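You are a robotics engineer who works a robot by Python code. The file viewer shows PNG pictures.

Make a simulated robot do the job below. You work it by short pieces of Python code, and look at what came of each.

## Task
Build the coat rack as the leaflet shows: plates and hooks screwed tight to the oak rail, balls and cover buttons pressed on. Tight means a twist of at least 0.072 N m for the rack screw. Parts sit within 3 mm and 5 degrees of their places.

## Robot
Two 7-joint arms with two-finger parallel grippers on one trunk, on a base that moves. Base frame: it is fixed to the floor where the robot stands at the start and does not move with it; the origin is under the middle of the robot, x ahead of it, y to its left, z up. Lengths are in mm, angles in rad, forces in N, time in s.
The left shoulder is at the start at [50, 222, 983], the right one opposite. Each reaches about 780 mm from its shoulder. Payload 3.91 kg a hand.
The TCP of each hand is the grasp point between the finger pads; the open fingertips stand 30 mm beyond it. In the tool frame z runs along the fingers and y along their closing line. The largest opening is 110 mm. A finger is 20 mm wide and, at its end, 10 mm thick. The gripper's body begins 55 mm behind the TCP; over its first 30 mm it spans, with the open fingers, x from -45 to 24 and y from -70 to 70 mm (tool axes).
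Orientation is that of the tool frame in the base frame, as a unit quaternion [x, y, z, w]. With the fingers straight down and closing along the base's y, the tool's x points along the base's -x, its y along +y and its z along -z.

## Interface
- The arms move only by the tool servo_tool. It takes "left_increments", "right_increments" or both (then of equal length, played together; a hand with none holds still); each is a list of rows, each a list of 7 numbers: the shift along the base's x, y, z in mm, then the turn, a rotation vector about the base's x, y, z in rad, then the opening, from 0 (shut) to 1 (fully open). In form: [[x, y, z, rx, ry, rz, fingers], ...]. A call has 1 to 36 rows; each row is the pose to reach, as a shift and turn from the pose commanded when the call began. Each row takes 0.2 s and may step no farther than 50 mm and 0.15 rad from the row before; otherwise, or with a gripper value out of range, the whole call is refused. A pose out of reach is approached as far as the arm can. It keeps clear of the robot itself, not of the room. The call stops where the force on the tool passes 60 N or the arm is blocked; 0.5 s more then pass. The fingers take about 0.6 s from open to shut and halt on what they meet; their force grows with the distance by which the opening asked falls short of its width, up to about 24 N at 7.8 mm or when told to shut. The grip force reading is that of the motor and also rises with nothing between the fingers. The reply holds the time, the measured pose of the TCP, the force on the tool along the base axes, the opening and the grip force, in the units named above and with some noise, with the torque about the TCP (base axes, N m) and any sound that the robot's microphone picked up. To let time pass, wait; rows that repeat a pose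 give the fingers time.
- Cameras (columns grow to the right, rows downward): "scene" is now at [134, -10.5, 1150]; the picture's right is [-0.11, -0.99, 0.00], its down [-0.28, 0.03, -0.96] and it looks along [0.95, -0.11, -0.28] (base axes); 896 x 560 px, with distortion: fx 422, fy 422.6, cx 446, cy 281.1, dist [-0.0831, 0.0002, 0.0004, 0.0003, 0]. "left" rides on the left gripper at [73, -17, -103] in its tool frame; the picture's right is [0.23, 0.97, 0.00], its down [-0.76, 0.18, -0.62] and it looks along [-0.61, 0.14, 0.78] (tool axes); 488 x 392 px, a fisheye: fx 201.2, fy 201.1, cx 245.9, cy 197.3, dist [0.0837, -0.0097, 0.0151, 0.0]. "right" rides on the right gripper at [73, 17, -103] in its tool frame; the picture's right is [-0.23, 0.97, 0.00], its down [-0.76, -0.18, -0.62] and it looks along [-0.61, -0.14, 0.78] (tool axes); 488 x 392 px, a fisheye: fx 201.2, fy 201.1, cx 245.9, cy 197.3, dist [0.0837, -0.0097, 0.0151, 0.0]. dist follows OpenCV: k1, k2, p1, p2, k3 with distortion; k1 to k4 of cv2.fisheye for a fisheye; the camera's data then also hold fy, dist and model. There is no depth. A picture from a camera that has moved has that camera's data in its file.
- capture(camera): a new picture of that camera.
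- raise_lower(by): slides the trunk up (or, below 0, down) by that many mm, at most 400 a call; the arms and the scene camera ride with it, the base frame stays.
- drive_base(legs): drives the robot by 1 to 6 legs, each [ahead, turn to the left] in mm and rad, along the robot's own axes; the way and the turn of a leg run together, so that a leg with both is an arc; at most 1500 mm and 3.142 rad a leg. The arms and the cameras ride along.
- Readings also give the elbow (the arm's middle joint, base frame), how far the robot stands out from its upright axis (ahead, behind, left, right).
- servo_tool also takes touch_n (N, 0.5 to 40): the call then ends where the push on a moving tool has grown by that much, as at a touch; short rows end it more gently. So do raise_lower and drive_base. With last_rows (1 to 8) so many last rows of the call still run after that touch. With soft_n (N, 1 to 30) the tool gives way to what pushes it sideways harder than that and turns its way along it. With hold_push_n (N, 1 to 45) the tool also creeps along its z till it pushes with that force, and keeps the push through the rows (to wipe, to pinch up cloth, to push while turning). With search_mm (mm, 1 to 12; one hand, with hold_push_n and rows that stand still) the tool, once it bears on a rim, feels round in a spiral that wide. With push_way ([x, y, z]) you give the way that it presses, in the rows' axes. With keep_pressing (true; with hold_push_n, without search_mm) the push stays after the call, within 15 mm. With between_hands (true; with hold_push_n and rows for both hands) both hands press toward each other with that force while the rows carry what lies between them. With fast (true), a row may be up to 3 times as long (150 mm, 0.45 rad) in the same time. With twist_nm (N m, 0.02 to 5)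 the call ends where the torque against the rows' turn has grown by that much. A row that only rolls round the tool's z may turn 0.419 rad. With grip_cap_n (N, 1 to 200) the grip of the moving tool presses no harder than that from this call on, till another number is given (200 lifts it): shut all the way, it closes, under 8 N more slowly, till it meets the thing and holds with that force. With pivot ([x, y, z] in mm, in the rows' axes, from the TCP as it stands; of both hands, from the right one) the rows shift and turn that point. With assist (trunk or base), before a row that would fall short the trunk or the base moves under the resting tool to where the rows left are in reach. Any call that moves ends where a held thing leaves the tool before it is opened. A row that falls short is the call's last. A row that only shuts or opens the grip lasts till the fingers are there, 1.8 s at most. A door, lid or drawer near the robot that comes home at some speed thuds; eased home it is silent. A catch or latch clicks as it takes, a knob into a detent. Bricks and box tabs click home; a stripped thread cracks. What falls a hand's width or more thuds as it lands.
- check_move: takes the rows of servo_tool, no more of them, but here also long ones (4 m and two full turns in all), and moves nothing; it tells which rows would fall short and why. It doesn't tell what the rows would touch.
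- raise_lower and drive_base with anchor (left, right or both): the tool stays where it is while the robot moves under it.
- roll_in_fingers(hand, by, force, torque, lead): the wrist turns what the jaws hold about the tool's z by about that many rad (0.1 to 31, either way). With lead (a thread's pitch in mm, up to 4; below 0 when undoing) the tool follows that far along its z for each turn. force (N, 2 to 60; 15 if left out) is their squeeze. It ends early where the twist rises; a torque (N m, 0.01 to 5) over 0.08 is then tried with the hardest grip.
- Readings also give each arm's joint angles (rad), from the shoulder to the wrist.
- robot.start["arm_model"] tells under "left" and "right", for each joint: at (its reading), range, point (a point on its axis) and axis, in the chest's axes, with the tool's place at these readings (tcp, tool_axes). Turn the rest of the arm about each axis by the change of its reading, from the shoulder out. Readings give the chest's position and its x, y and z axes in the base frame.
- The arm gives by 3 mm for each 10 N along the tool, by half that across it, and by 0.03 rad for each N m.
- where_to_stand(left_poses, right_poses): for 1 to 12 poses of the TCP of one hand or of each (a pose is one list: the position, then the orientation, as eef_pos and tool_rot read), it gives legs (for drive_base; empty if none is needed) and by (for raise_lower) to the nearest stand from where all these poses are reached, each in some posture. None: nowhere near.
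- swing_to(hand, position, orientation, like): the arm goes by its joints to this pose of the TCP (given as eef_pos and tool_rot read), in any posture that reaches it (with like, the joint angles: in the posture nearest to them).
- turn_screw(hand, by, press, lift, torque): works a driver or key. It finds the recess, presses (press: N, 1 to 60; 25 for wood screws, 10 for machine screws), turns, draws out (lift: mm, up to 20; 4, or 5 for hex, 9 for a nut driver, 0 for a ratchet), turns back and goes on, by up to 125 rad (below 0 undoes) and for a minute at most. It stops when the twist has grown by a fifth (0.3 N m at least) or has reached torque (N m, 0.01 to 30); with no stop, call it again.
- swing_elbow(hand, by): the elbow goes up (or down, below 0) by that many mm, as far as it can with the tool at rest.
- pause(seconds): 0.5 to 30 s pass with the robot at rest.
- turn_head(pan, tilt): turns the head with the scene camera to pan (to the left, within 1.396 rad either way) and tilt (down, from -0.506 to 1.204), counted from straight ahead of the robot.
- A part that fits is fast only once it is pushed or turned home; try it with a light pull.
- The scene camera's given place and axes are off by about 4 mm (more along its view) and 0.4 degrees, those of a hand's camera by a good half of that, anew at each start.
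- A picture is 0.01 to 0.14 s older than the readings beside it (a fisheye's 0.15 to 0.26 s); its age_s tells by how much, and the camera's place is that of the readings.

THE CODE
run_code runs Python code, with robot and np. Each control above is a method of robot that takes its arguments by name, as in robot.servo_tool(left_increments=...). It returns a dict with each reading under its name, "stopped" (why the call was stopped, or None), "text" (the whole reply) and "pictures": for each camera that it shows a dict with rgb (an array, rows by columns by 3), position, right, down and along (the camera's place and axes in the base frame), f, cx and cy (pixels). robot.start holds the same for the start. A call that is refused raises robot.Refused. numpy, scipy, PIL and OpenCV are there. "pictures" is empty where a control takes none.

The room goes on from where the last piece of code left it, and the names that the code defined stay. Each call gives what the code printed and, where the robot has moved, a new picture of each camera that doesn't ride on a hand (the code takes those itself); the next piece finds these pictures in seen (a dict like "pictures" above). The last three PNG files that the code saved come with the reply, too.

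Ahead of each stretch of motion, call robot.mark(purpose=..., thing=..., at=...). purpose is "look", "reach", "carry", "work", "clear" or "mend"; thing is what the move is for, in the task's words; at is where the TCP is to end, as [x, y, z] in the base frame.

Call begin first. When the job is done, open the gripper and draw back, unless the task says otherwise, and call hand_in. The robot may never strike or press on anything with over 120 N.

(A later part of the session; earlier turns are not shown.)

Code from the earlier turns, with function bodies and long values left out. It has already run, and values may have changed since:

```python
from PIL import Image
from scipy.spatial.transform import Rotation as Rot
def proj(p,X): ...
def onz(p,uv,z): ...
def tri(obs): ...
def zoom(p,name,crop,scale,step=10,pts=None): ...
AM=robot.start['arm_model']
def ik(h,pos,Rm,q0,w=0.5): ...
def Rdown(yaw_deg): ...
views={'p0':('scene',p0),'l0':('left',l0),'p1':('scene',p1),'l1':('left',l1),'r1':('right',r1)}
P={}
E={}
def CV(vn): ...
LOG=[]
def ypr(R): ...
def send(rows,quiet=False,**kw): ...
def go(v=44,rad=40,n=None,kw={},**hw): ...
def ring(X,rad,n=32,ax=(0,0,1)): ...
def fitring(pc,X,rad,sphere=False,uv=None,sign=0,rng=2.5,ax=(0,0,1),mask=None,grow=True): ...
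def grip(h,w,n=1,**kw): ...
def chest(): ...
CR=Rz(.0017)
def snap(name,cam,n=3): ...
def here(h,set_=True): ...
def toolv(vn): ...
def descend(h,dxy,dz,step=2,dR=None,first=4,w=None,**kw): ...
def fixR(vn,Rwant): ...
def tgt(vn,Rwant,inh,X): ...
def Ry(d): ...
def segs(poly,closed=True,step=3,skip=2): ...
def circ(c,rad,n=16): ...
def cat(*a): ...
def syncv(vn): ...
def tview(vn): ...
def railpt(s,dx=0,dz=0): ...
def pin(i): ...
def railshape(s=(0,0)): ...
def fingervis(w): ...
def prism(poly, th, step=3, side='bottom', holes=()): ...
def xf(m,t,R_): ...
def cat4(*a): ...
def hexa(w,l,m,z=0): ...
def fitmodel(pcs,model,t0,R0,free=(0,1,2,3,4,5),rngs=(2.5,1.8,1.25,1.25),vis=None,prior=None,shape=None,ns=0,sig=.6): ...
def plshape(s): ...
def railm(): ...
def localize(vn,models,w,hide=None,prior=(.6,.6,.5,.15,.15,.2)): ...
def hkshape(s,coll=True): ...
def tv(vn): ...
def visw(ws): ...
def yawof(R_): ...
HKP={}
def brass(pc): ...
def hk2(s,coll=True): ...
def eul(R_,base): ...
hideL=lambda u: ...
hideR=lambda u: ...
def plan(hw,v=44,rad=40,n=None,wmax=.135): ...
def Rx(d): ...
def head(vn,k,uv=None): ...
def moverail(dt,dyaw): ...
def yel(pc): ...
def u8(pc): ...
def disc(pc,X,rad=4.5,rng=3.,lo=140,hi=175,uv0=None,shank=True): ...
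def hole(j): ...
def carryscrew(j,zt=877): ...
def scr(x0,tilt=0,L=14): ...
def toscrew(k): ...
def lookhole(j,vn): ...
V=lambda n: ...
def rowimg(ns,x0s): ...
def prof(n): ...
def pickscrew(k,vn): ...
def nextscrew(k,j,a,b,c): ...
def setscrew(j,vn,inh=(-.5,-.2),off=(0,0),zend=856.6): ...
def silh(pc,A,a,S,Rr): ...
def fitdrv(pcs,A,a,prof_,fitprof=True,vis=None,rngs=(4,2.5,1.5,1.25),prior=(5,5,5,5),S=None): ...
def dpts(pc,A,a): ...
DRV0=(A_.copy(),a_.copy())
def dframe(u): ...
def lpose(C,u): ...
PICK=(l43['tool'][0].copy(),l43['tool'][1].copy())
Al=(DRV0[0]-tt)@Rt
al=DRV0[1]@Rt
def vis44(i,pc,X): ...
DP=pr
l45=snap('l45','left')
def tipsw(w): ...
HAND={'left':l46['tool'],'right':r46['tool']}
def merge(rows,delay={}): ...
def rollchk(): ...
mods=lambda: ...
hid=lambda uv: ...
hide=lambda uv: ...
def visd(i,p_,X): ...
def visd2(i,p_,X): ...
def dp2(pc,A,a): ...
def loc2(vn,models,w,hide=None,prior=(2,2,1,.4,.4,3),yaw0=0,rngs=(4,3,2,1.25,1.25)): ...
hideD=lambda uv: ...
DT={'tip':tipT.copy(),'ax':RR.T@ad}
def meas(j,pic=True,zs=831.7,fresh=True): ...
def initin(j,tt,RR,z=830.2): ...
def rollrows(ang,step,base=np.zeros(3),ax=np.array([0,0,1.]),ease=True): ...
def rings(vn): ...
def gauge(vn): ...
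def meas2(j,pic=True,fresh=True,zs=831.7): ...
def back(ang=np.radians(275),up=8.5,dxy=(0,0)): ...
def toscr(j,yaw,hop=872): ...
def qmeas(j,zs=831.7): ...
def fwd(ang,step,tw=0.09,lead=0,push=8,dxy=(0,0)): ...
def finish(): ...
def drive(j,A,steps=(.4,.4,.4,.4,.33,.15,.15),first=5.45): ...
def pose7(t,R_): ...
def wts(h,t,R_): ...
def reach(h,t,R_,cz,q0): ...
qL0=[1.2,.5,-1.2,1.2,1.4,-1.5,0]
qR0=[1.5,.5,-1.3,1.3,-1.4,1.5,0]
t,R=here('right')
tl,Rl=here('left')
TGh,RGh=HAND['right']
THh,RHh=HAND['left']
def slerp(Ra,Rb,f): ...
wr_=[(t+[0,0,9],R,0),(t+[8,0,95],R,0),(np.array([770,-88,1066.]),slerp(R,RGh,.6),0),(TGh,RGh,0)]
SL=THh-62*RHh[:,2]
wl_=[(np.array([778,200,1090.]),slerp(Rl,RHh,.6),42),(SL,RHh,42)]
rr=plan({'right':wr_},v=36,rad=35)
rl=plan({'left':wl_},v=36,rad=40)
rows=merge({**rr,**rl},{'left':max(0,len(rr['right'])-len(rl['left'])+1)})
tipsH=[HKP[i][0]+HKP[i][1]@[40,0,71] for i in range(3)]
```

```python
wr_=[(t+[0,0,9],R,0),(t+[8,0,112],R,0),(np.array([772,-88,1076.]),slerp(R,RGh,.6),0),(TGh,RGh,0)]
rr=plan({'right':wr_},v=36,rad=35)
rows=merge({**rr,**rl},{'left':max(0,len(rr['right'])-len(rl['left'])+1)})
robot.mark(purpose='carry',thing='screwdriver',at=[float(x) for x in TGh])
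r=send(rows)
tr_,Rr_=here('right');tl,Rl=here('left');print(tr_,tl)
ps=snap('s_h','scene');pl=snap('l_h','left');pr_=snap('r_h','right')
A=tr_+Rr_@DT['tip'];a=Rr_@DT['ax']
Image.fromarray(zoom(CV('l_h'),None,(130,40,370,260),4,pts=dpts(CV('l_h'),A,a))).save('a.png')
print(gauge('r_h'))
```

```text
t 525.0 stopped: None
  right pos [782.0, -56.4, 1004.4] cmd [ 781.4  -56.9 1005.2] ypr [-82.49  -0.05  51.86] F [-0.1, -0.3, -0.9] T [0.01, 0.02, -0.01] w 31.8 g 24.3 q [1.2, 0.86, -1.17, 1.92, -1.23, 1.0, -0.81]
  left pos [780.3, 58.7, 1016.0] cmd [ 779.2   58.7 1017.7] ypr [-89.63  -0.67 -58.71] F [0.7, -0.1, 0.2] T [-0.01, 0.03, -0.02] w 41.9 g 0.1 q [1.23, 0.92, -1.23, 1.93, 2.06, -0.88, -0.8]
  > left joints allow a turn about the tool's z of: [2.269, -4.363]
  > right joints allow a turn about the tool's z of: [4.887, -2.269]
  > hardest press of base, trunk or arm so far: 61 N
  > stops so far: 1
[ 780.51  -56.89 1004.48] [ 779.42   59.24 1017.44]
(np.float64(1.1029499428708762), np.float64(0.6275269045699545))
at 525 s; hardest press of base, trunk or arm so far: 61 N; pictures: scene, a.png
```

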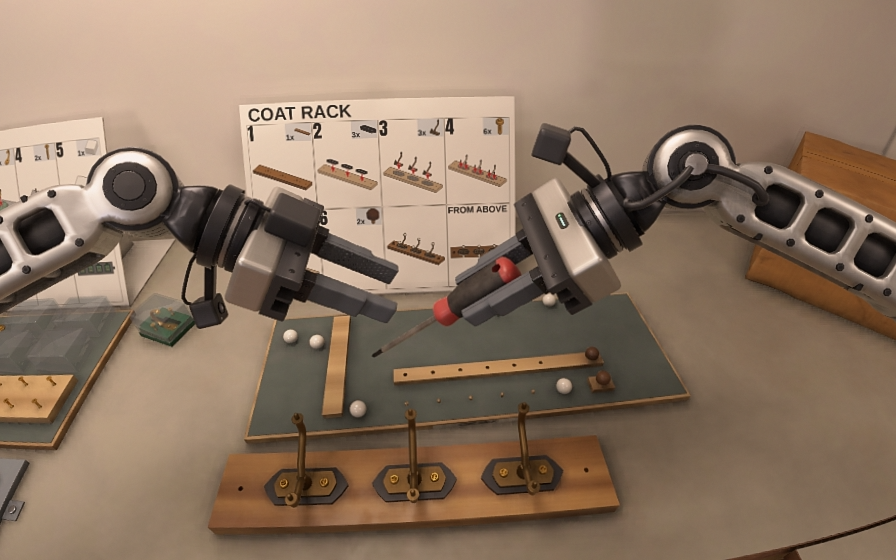

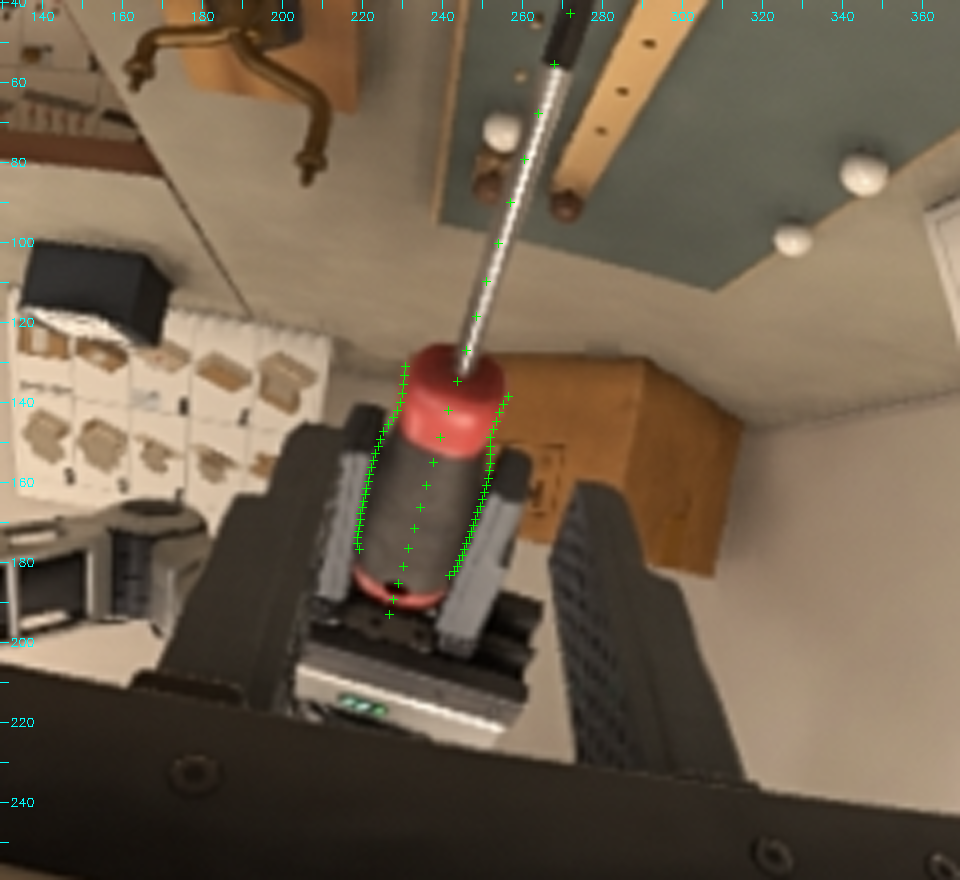

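```python
E['s_h']=E['s_a'].copy()
Sx=np.r_[np.arange(14,86,4.),100,103,106,109,112,115,118]
A=tr_+Rr_@np.r_[1.0,-.6,156.3];a=Rr_@DT['ax']
Ah,ah,_,e=fitdrv([CV('s_h'),CV('l_h')],A,a,DP,fitprof=False,S=Sx,rngs=(2.5,2,1.5,1.25))
print(A,Ah,a,ah,e)
C103=Ah+103*ah
print('axis in left tool',RHh.T@ah)
TLn=C103-RHh@np.array([0.7,-0.2,24.0]);print(TLn,THh)
robot.mark(purpose='reach',thing='screwdriver',at=[float(x) for x in TLn])
r=go(22,10,left=[(TLn-20*RHh[:,2],RHh,42),(TLn,RHh,40)])
tl,Rl=here('left');print(tl)
pl=snap('l_h2','left');ps=snap('s_h2','scene')
Image.fromarray(zoom(CV('l_h2'),None,(150,40,350,260),4,pts=dpts(CV('l_h2'),Ah,ah))).save('a.png')
zoom(ps,'b.png',(360,220,560,370),5);
```

```text
[779.6   66.83 908.97] [780.59  65.14 906.89] [ 0.   -0.77  0.63] [-0.01 -0.77  0.64] 0.3417054749372494
axis in left tool [-0.94 -0.02  0.33]
[779.65   6.04 985.5 ] [779.59   5.48 985.83]
t 526.5 stopped: None
  left pos [780.2, 8.2, 984.3] cmd [779.7   6.  985.5] ypr [-90.07   0.04 -59.33] F [0.9, -0.6, -0.4] T [0.0, 0.01, 0.03] w 40.2 g 0.1 q [1.2, 0.76, -1.3, 1.9, 1.93, -0.78, -0.73]
  > left joints allow a turn about the tool's z of: [2.269, -4.363]
  > hardest press of base, trunk or arm so far: 61 N
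  > stops so far: 1
[778.71   6.28 985.08]
at 527 s; hardest press of base, trunk or arm so far: 61 N; pictures: scene, a.png, b.png
```

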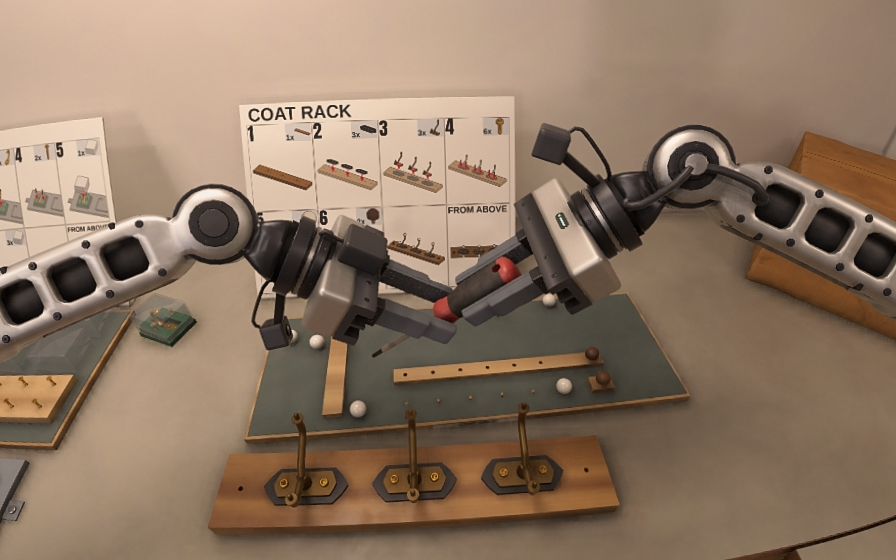

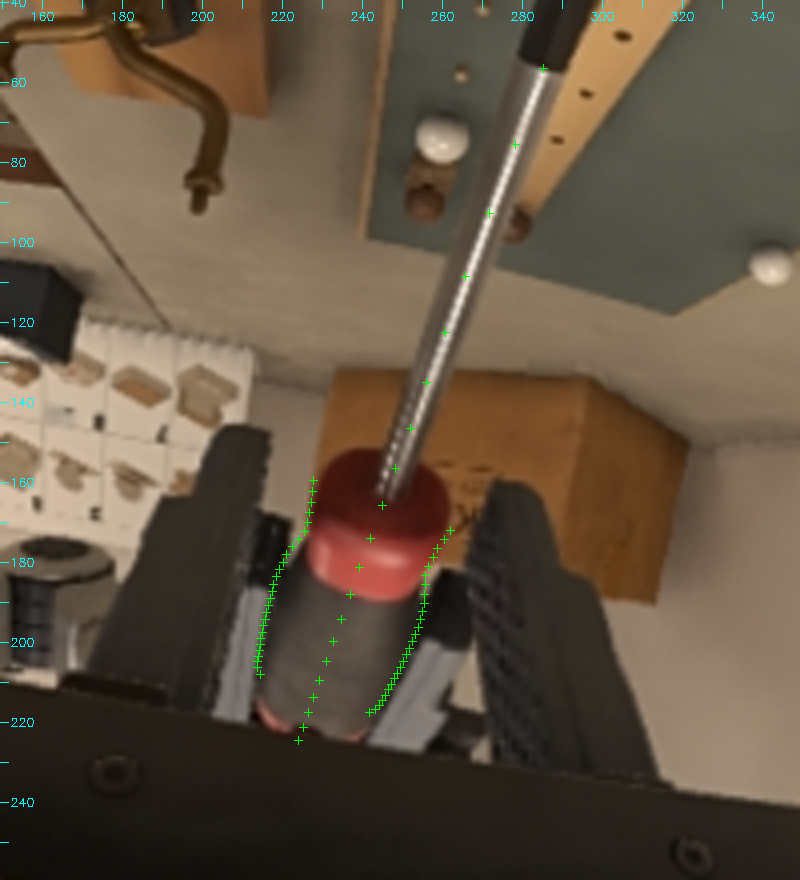

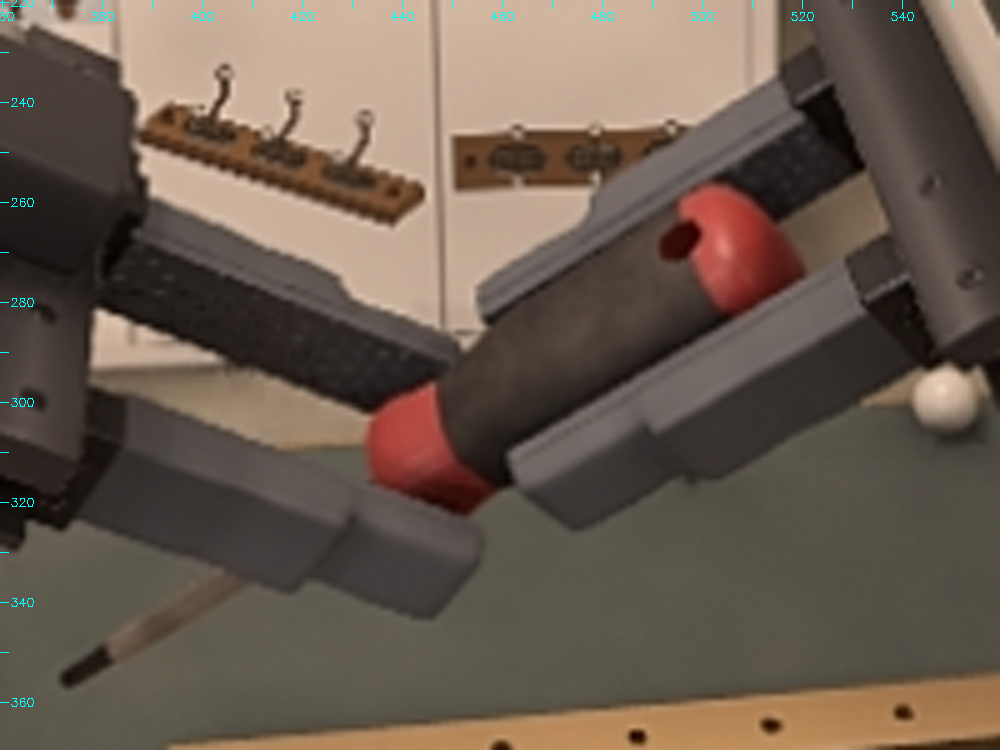

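```python
Image.fromarray(np.hstack([zoom(views['l_h2'][1],None,(190,30,310,230),5),zoom(l45,None,(190,30,310,230),5)])).save('a.png')
```

```text
at 527 s; hardest press of base, trunk or arm so far: 61 N; pictures: a.png
```

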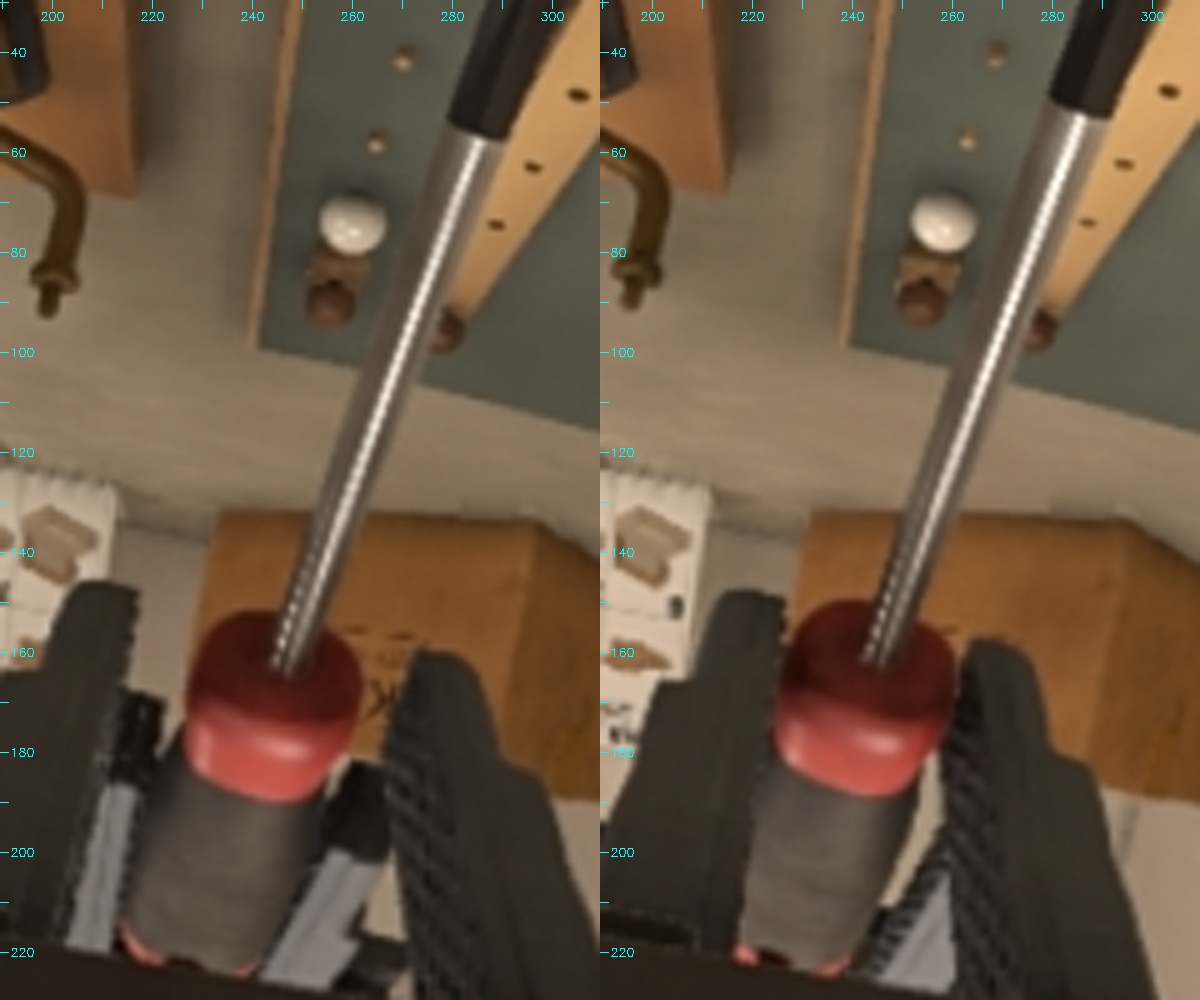

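```python
r=send({'left':np.array([[1.1,0,0,0,0,0,30/110],[1.1,0,0,0,0,0,0]])})
r=grip('left',0)
pl=snap('l_h3','left')
Image.fromarray(np.hstack([zoom(pl,None,(190,30,310,230),4),zoom(l45,None,(190,30,310,230),4)])).save('a.png')
```

```text
t 527.0 stopped: None
  left pos [781.5, 6.3, 984.6] cmd [779.8   6.3 985.1] ypr [-89.93  -0.04 -59.33] F [0.0, 0.3, 0.2] T [0.01, 0.01, 0.03] w 25.8 g 23.4 q [1.2, 0.76, -1.3, 1.89, 1.93, -0.78, -0.73]
  > left joints allow a turn about the tool's z of: [2.269, -4.363]
  > hardest press of base, trunk or arm so far: 61 N
  > stops so far: 1
t 527.3 stopped: None
  left pos [781.4, 6.2, 984.7] cmd [779.8   6.3 985.1] ypr [-89.93  -0.04 -59.33] F [-0.7, 0.2, -0.3] T [0.0, 0.0, -0.01] w 25.8 g 24.0 q [1.2, 0.76, -1.3, 1.89, 1.93, -0.78, -0.73]
  > left joints allow a turn about the tool's z of: [2.269, -4.363]
  > hardest press of base, trunk or arm so far: 61 N
  > stops so far: 1
at 527 s; hardest press of base, trunk or arm so far: 61 N; pictures: scene, a.png
```

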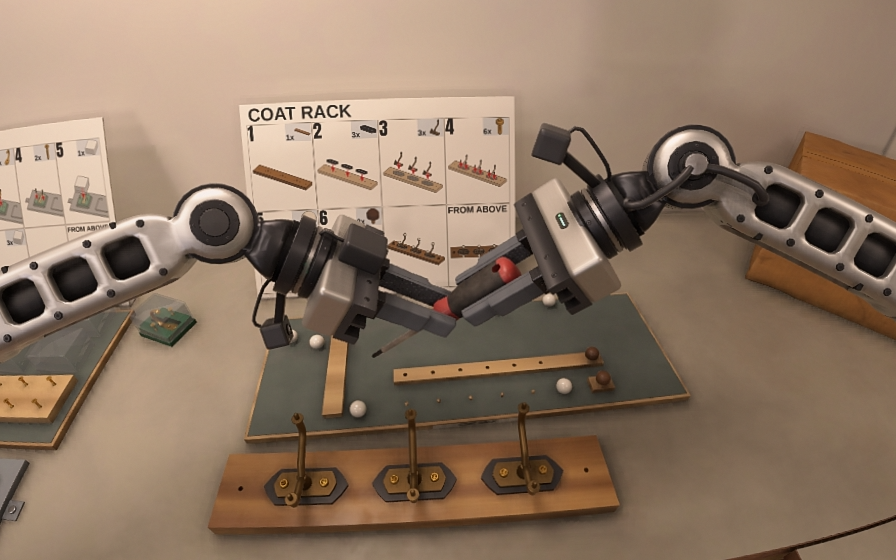

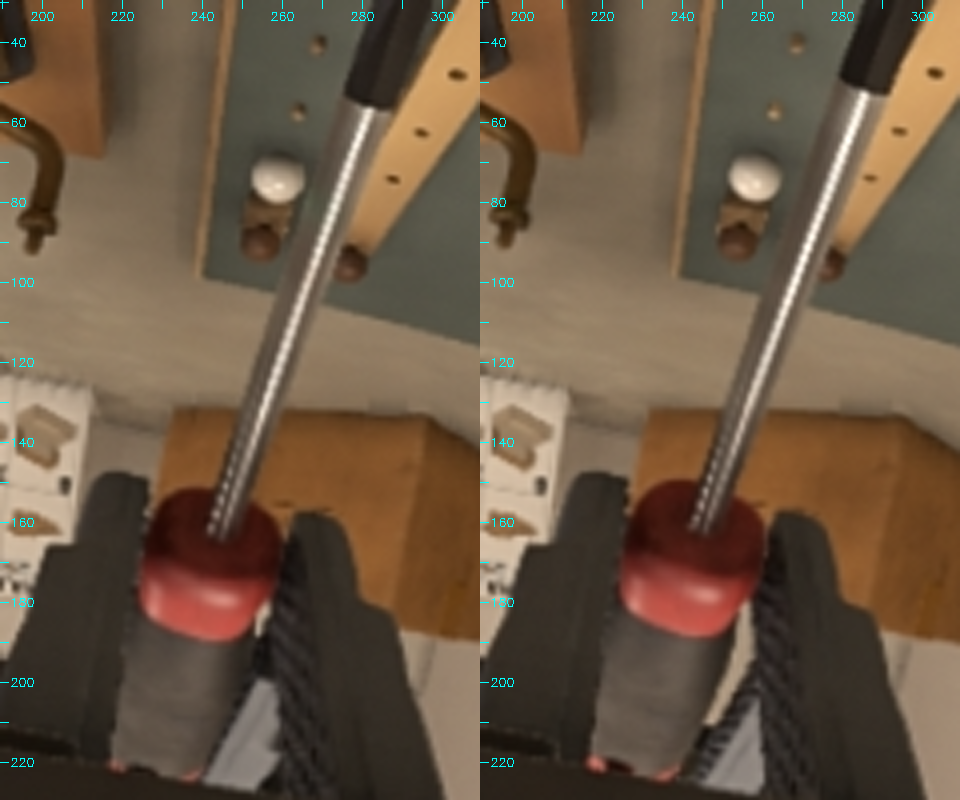

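```python
tr_,Rr_=here('right');tl,Rl=here('left')
robot.mark(purpose='clear',thing='screwdriver',at=[790.,-300.,1010.])
r=grip('right',48)
RW=Rdown(-88)
rr=plan({'right':[(tr_-75*Rr_[:,2],Rr_,48),(np.array([785,-215,1060.]),slerp(Rr_,RW,.5),40),(np.array([790,-300,1010.]),RW,32)]},v=40,rad=25)
Tp,Rp=PICK;HV=Tp+[0,0,28]
rl=plan({'left':[(np.array([870,-105,935.]),slerp(Rl,Rp,.9),0),(HV+[0,0,12],Rp,0),(HV,Rp,0)]},v=36,rad=30)
rows=merge({**rr,**rl},{'left':4})
print(robot.check_move(left_increments=rows['left'].round(4).tolist(),right_increments=rows['right'].round(4).tolist())['text'],len(rr['right']),len(rl['left']))
robot.mark(purpose='carry',thing='screwdriver',at=[float(x) for x in Tp])
r=send(rows)
tl,Rl=here('left');print(tl,ypr(Rl),ypr(Rp))
pl=snap('l_p','left');ps=snap('s_p','scene');pr_=snap('r_p','right');E['s_p']=E['s_a'].copy()
A=tl+Rl@Al;a=Rl@al
Ah,ah,_,e=fitdrv([CV('s_p'),CV('l_p'),CV('r_p')],A,a,DP,fitprof=False,S=np.r_[np.arange(14,86,4.),np.arange(124,176,4.)],rngs=(3,2,1.5,1.25))
print(A,a,'\n',Ah,ah,e,DRV0)
zoom(CV('l_p'),'a.png',(170,20,350,240),4,pts=dpts(CV('l_p'),Ah,ah));zoom(CV('r_p'),'b.png',(200,20,420,220),4,pts=dpts(CV('r_p'),Ah,ah));zoom(CV('s_p'),'c.png',(420,240,660,380),4,pts=dpts(CV('s_p'),Ah,ah));
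```

```text
t 527.9 stopped: None
  right pos [782.0, -56.5, 1004.6] cmd [ 780.3  -57.1 1004.3] ypr [-82.49   0.14  51.89] F [-0.1, 0.0, -0.6] T [-0.02, -0.01, -0.01] w 47.8 g 0.1 q [1.2, 0.86, -1.17, 1.92, -1.23, 1.01, -0.81]
  > right joints allow a turn about the tool's z of: [4.887, -2.269]
  > hardest press of base, trunk or arm so far: 61 N
  > stops so far: 1
every row is in reach 12 9
t 530.9 stopped: None
  right pos [792.2, -299.8, 1010.0] cmd [ 790. -300. 1010.] ypr [-87.73   0.     0.16] F [0.3, -0.6, 0.7] T [0.02, 0.01, -0.04] w 31.8 g 0.1 q [1.47, 1.08, -1.24, 1.82, -1.56, 1.81, -0.87]
  left pos [897.6, -140.3, 873.3] cmd [ 895.6 -141.5  873.8] ypr [-88.95  -0.49 -25.24] F [-0.6, -0.1, -0.8] T [0.0, 0.02, 0.02] w 24.9 g 23.8 q [1.37, -0.19, -1.56, 0.67, 1.7, -1.12, -0.76]
  > left joints allow a turn about the tool's z of: [2.094, -3.84]
  > right joints allow a turn about the tool's z of: [3.84, -2.094]
  > hardest press of base, trunk or arm so far: 61 N
  > stops so far: 1
[ 895.88 -140.82  872.59] [-88.79  -0.52 -25.17] [-89.06  -0.43 -25.22]
[892.84 -47.7  843.89] [ 0.02 -1.    0.06] 
 [893.5  -47.92 840.19] [ 0.02 -1.    0.09] 0.3221824445485556 (array([893.02, -48.42, 817.03]), array([ 0.02, -1.  ,  0.07]))
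at 531 s; hardest press of base, trunk or arm so far: 61 N; pictures: scene, a.png, b.png, c.png
```

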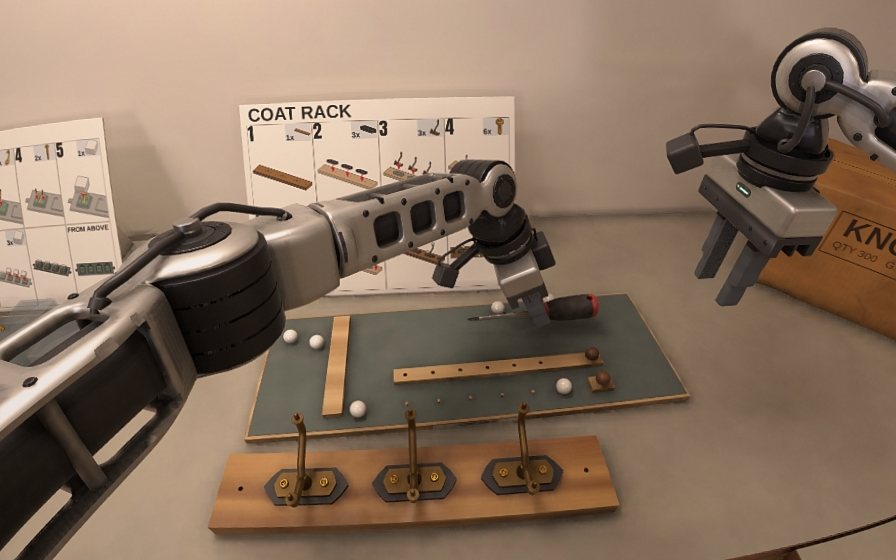

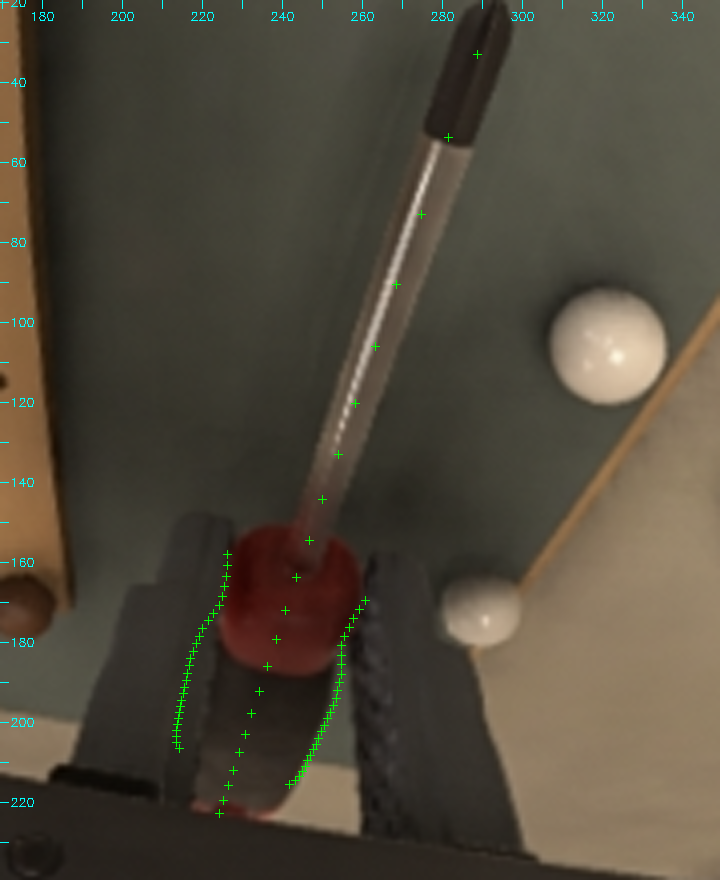

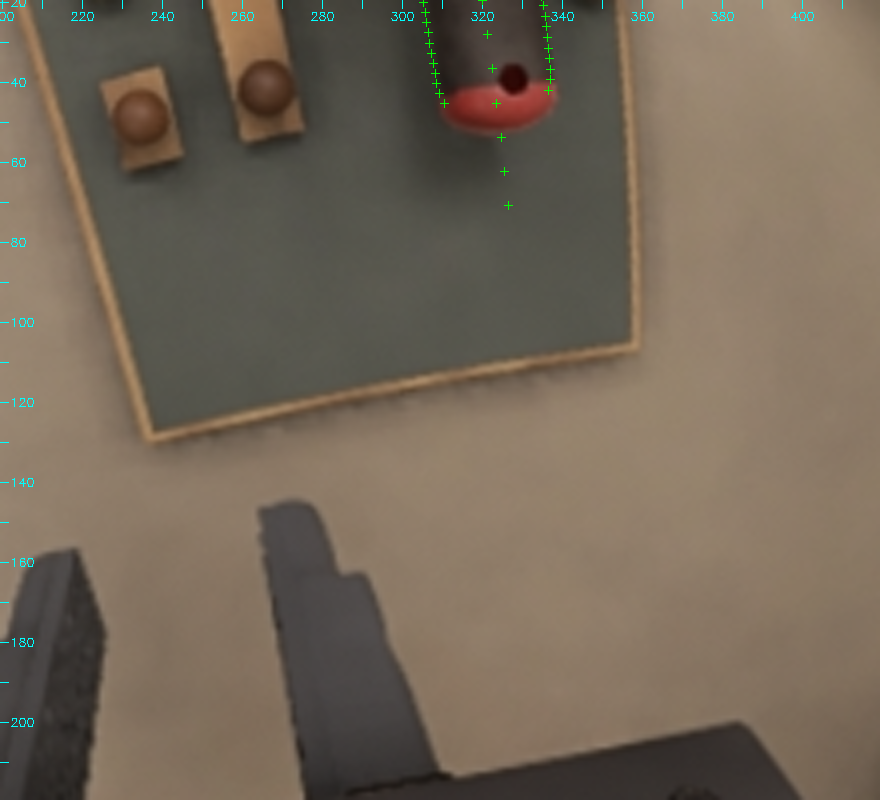

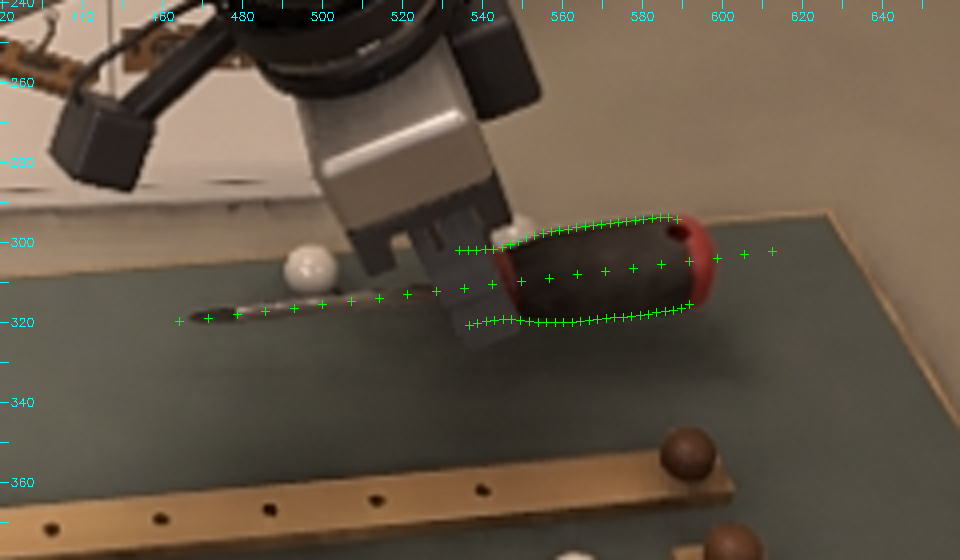

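```python
r=descend('left',(-0.4,-0.5),0,step=[10,18,22,24,25.5,26.7,27.7,28.5],touch_n=2.5)
t2,R2=here('left');print(t2,t2-tl)
ps=snap('s_p2','scene');E['s_p2']=E['s_a'].copy();pc=CV('s_p2')
zoom(pc,'c.png',(420,240,660,380),4,pts=dpts(pc,*DRV0));
```

```text
t 533.5 stopped: stopped in row 8 (left hand): the force on the tool changed by as much as was asked; the commanded pose now lies on the row's line, as far along as the tool got
  left pos [896.3, -142.0, 847.0] cmd [ 896.3 -142.   847. ] ypr [-88.95  -0.49 -25.24] F [-1.0, -1.1, 0.3] T [-0.03, -0.02, -0.02] w 24.9 g 24.3 q [1.32, -0.22, -1.55, 0.61, 1.69, -1.09, -0.81]
  > left joints allow a turn about the tool's z of: [2.094, -3.84]
  > hardest press of base, trunk or arm so far: 61 N
  > stops so far: 1
  > stopped in row 8 (left hand): the force on the tool changed by as much as was asked; the commanded pose now lies on the row's line, as far along as the tool got
[ 894.94 -142.1   847.01] [ -0.94  -1.28 -25.58]
at 534 s; hardest press of base, trunk or arm so far: 61 N; pictures: scene, c.png
```

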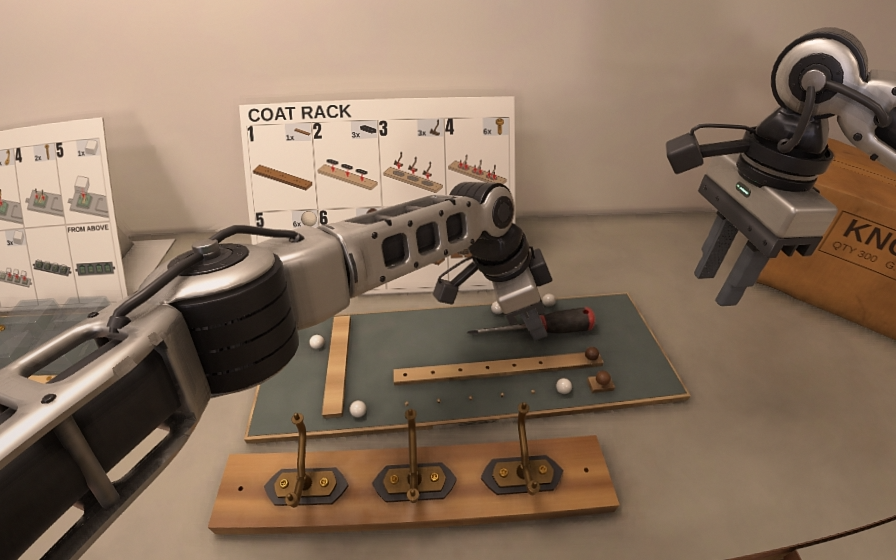

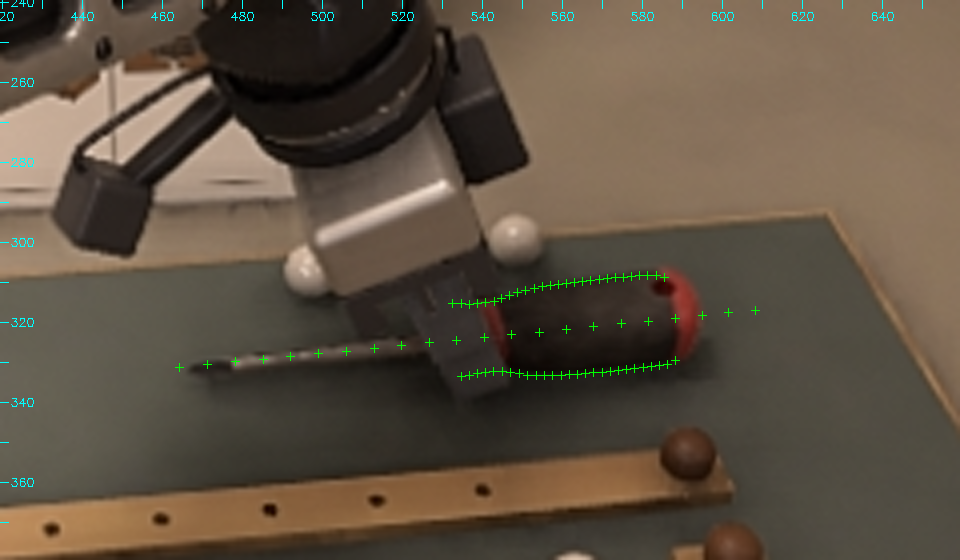

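```python
pc=CV('s_p2');pl=CV('l_b')
BL=onz(CV('s_h'),(258,298),800);BR=onz(CV('s_h'),(514,288.5),800);print(BL,BR)
print(tri([(CV('s_h'),(240,104.5)),(pl,(889/2,381/2))]),tri([(CV('s_h'),(514.5,96.5)),(pl,(654/2,449/2))]))
pegs={}
for i in range(3):
    pegs['T%d'%i]=HKP[i][0]+HKP[i][1]@[40,0,62.8];pegs['S%d'%i]=HKP[i][0]+HKP[i][1]@[-30.3,0,36]
print({k:v.round(1) for k,v in pegs.items()})
o=[]
for vn,k in(('l_h2','T2'),('l_h2','S2'),('s_h','T1'),('s_h','S1')):
    p_=CV(vn);u=proj(p_,pegs[k]+[0,0,3]).astype(int);pts=proj(p_,np.vstack([ring(pegs[k],5.8,12,(0,0,1)),ring(pegs[k]+[0,0,8],2,4,(0,0,1))]))
    o.append(zoom(p_,None,(u[0]-14,u[1]-16,u[0]+14,u[1]+16),14,pts=pts))
Image.fromarray(np.hstack(o)).save('a.png')
```

```text
[995.42 280.5  800.  ] [ 997.89 -139.63  800.  ]
(array([1143.89,  278.12, 1064.04]), [array([-0.1, -1.1]), array([-0.2, -0.8])]) (array([1147.69, -139.78, 1062.33]), [array([ 0. , -0.7]), array([-0.1, -0.3])])
{'T0': array([719.1, 137.7, 889.6]), 'S0': array([648.8, 136.1, 862.9]), 'T1': array([719.6,  22.1, 889.7]), 'S1': array([649.4,  21.3, 862.7]), 'T2': array([721.6, -91.9, 889.7]), 'S2': array([651.4, -92.8, 862.7])}
at 534 s; hardest press of base, trunk or arm so far: 61 N; pictures: a.png
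```

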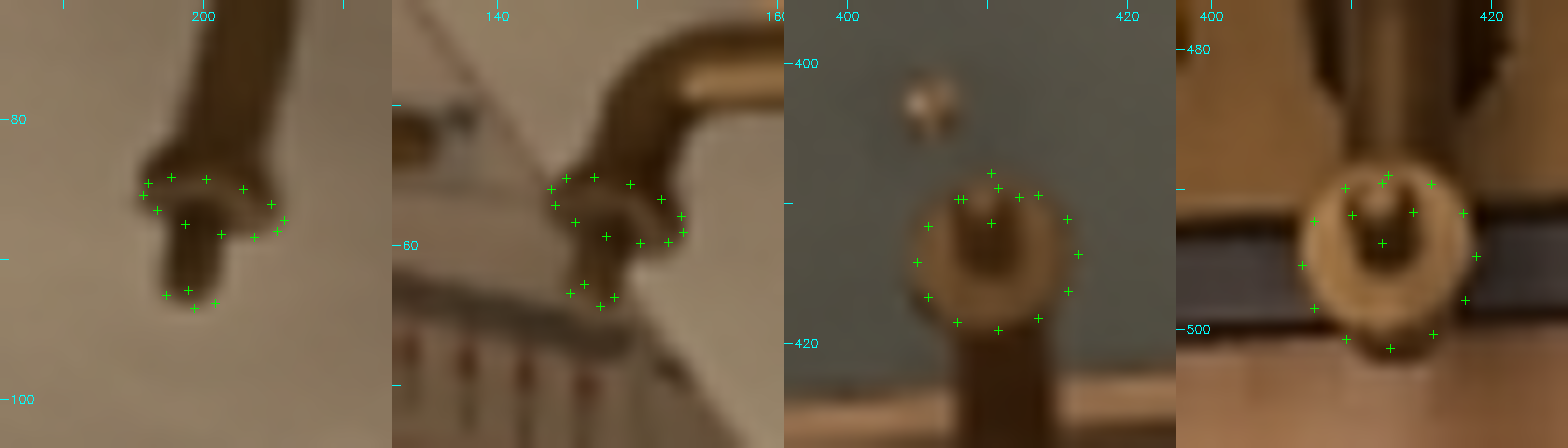

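```python
tl,Rl=here('left');tr_,Rr_=here('right')
robot.mark(purpose='clear',thing='screwdriver',at=[float(x) for x in tl-45*Rl[:,2]])
r=grip('left',37)
RW=Rdown(-88)
HL=np.r_[P['b3'][:2],878];HR=np.r_[P['b6'][:2],878]
rl=plan({'left':[(tl-50*Rl[:,2],Rl,37),(np.array([840,0,945.]),slerp(Rl,RW,.7),32),(HL+[4,0,45],RW,30),(HL,RW,30)]},v=38,rad=30)
rr=plan({'right':[(HR+[0,-10,45],RW,30),(HR,RW,30)]},v=34,rad=35)
rows=merge({**rr,**rl},{'right':max(0,len(rl['left'])-len(rr['right']))})
for h in rows: rows[h]=np.vstack([rows[h],rows[h][-1:]])
print(robot.check_move(left_increments=rows['left'].round(4).tolist(),right_increments=rows['right'].round(4).tolist())['text'],len(rr['right']),len(rl['left']))
robot.mark(purpose='reach',thing='balls',at=[float(x) for x in HL])
r=send(rows)
print(here('left')[0],here('right')[0])
pl=snap('l_b3','left');pr_=snap('r_b6','right');ps=snap('s_b3','scene')
Image.fromarray(pl['rgb']).resize((976,784)).save('a.png');Image.fromarray(pr_['rgb']).resize((976,784)).save('b.png')
```

```text
t 534.1 stopped: None
  left pos [896.2, -142.0, 847.0] cmd [ 894.9 -142.1  847. ] ypr [-88.95  -0.49 -25.24] F [-0.2, -0.1, 0.4] T [0.0, 0.02, 0.01] w 37.2 g 0.0 q [1.32, -0.22, -1.55, 0.61, 1.69, -1.09, -0.81]
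  > left joints allow a turn about the tool's z of: [2.094, -3.84]
  > hardest press of base, trunk or arm so far: 61 N
  > stops so far: 1
every row is in reach 9 12
t 536.8 stopped: None
  right pos [792.9, -165.4, 876.6] cmd [ 792.5 -166.5  878. ] ypr [-87.73   0.16  -0.  ] F [0.0, -0.3, -0.5] T [0.0, 0.02, 0.0] w 31.1 g 0.2 q [1.25, 0.74, -1.4, 1.82, -1.81, 1.58, -0.55]
  left pos [775.0, 92.0, 876.8] cmd [772.8  91.1 878. ] ypr [-87.81   0.25   0.24] F [0.5, 0.7, 1.0] T [0.03, 0.04, -0.02] w 30.2 g 0.1 q [1.54, 0.53, -1.77, 1.82, 1.49, -1.37, -0.24]
  > left joints allow a turn about the tool's z of: [2.618, -3.142]
  > right joints allow a turn about the tool's z of: [3.665, -2.443]
  > hardest press of base, trunk or arm so far: 61 N
  > stops so far: 1
[772.69  91.6  876.86] [ 792.18 -165.56  877.68]
at 537 s; hardest press of base, trunk or arm so far: 61 N; pictures: scene, a.png, b.png
```

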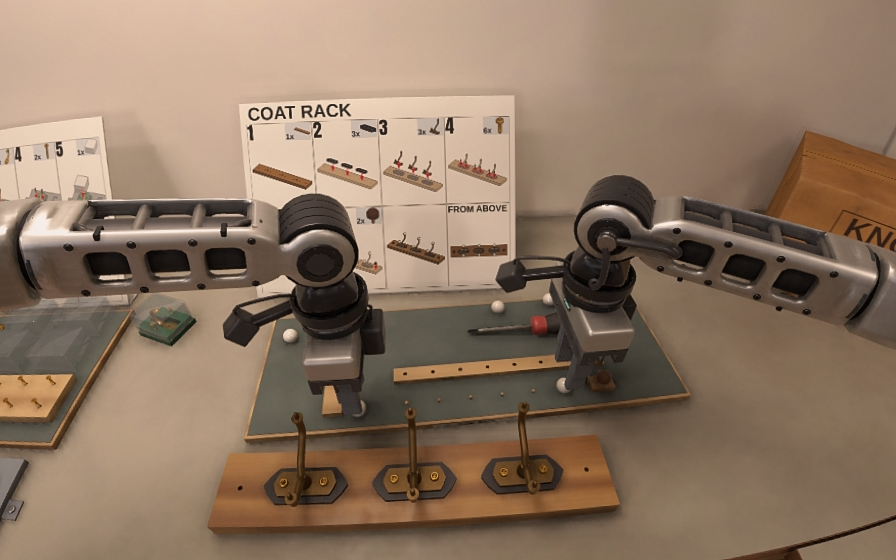

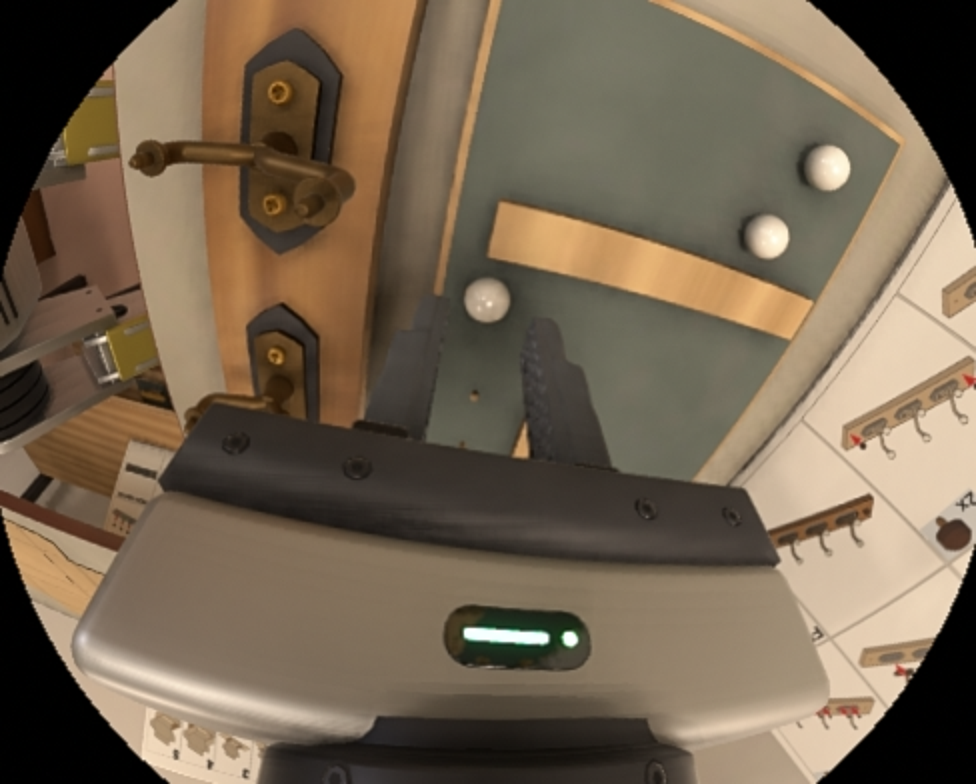

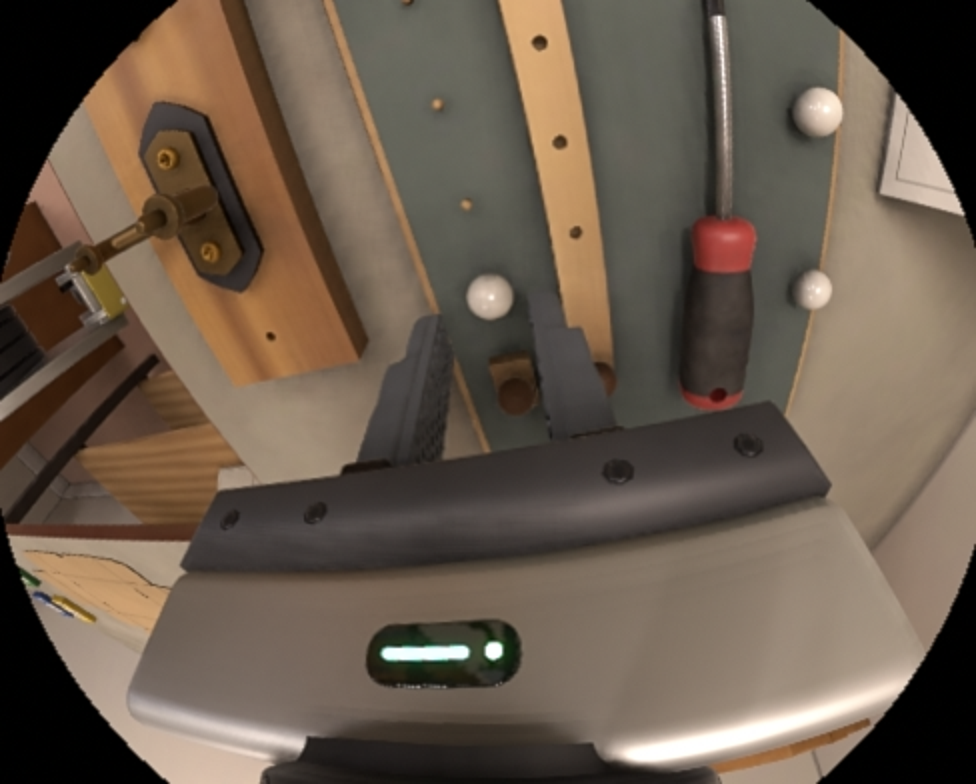

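```python
X=loc2('l_b3',mods(),30,prior=(1,1,.8,.25,.25,.4),rngs=(3,2,1.25,1.25));X=loc2('r_b6',mods(),31,prior=(1,1,.8,.25,.25,.4),rngs=(3,2,1.25,1.25))
def ballfit(pc,X,rad=9.6,mask=None,rng=2.5):
    X=np.array(X,float);c,s,e=fitring(pc,X,rad,sphere=True,sign=-1,mask=mask,rng=rng)
    rp=np.linalg.norm(proj(pc,ring(X,rad,40,X-pc['position']))-proj(pc,X),axis=1).mean();return c,rad*(rp+s)/rp,e
for vn,ks_ in(('l_b3',('b1','b2','b3')),('r_b6',('b4','b5','b6'))):
    pc=CV(vn);print(vn,toolv(vn)[0],ypr(toolv(vn)[1]))
    for k in ks_:
        c,rad,e=ballfit(pc,P[k]);print(k,c.round(2),round(rad,2),round(e,2),onz(pc,c,P[k][2]).round(2),P[k].round(1))
E['s_b3']=E['s_a'].copy()
o=[]
for vn,k,w in(('l_b3','T0',26),('l_b3','S0',26),('r_b6','T2',26),('r_b6','S2',26)):
    p_=CV(vn);u=proj(p_,pegs[k]+[0,0,3]).astype(int);pts=proj(p_,np.vstack([ring(pegs[k],5.8,16,(0,0,1)),ring(pegs[k]+[0,0,8],2,8,(0,0,1))]))
    o.append(zoom(p_,None,(u[0]-w,u[1]-w,u[0]+w,u[1]+w),10,pts=pts))
Image.fromarray(np.vstack([np.hstack(o[:2]),np.hstack(o[2:])])).save('a.png')
o=[]
for vn,ks_ in(('l_b3',('b1','b2','b3')),('r_b6',('b4','b5','b6'))):
    p_=CV(vn);o.append(np.hstack([zoom(p_,None,tuple(np.r_[proj(p_,P[k]).astype(int)-18,proj(p_,P[k]).astype(int)+18]),11) for k in ks_]))
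Image.fromarray(np.vstack(o)).save('b.png')
```

```text
l_b3 loc [-0.02 -0.08 -0.59 -0.07 -0.14 -0.25] res 0.113 138
r_b6 loc [-0.66  0.44 -0.66  0.02 -0.13  0.14] res 0.103 121
l_b3 [772.71  91.68 877.45] [-87.69   0.35   0.18]
b1 [413.21  83.57] 9.62 0.09 [893.53 200.14 820.02] [894.6 199.9 820. ]
b2 [383.11 117.96] 9.56 0.12 [882.33 160.48 819.36] [882.9 160.2 819.4]
b3 [243.14 149.65] 9.71 0.1 [772.41  91.15 819.81] [772.8  91.1 819.8]
r_b6 [ 792.84 -166.    878.34] [-87.71   0.32  -0.01]
b4 [408.46  55.78] 9.57 0.12 [ 936.57 -102.26  821.03] [ 936.7 -101.9  821. ]
b5 [406.14 144.47] 9.02 0.14 [ 949.71 -183.55  820.93] [ 949.  -183.5  820.9]
b6 [244.54 147.98] 9.63 0.09 [ 792.36 -166.63  819.96] [ 792.5 -166.5  820. ]
at 537 s; hardest press of base, trunk or arm so far: 61 N; pictures: a.png, b.png
```

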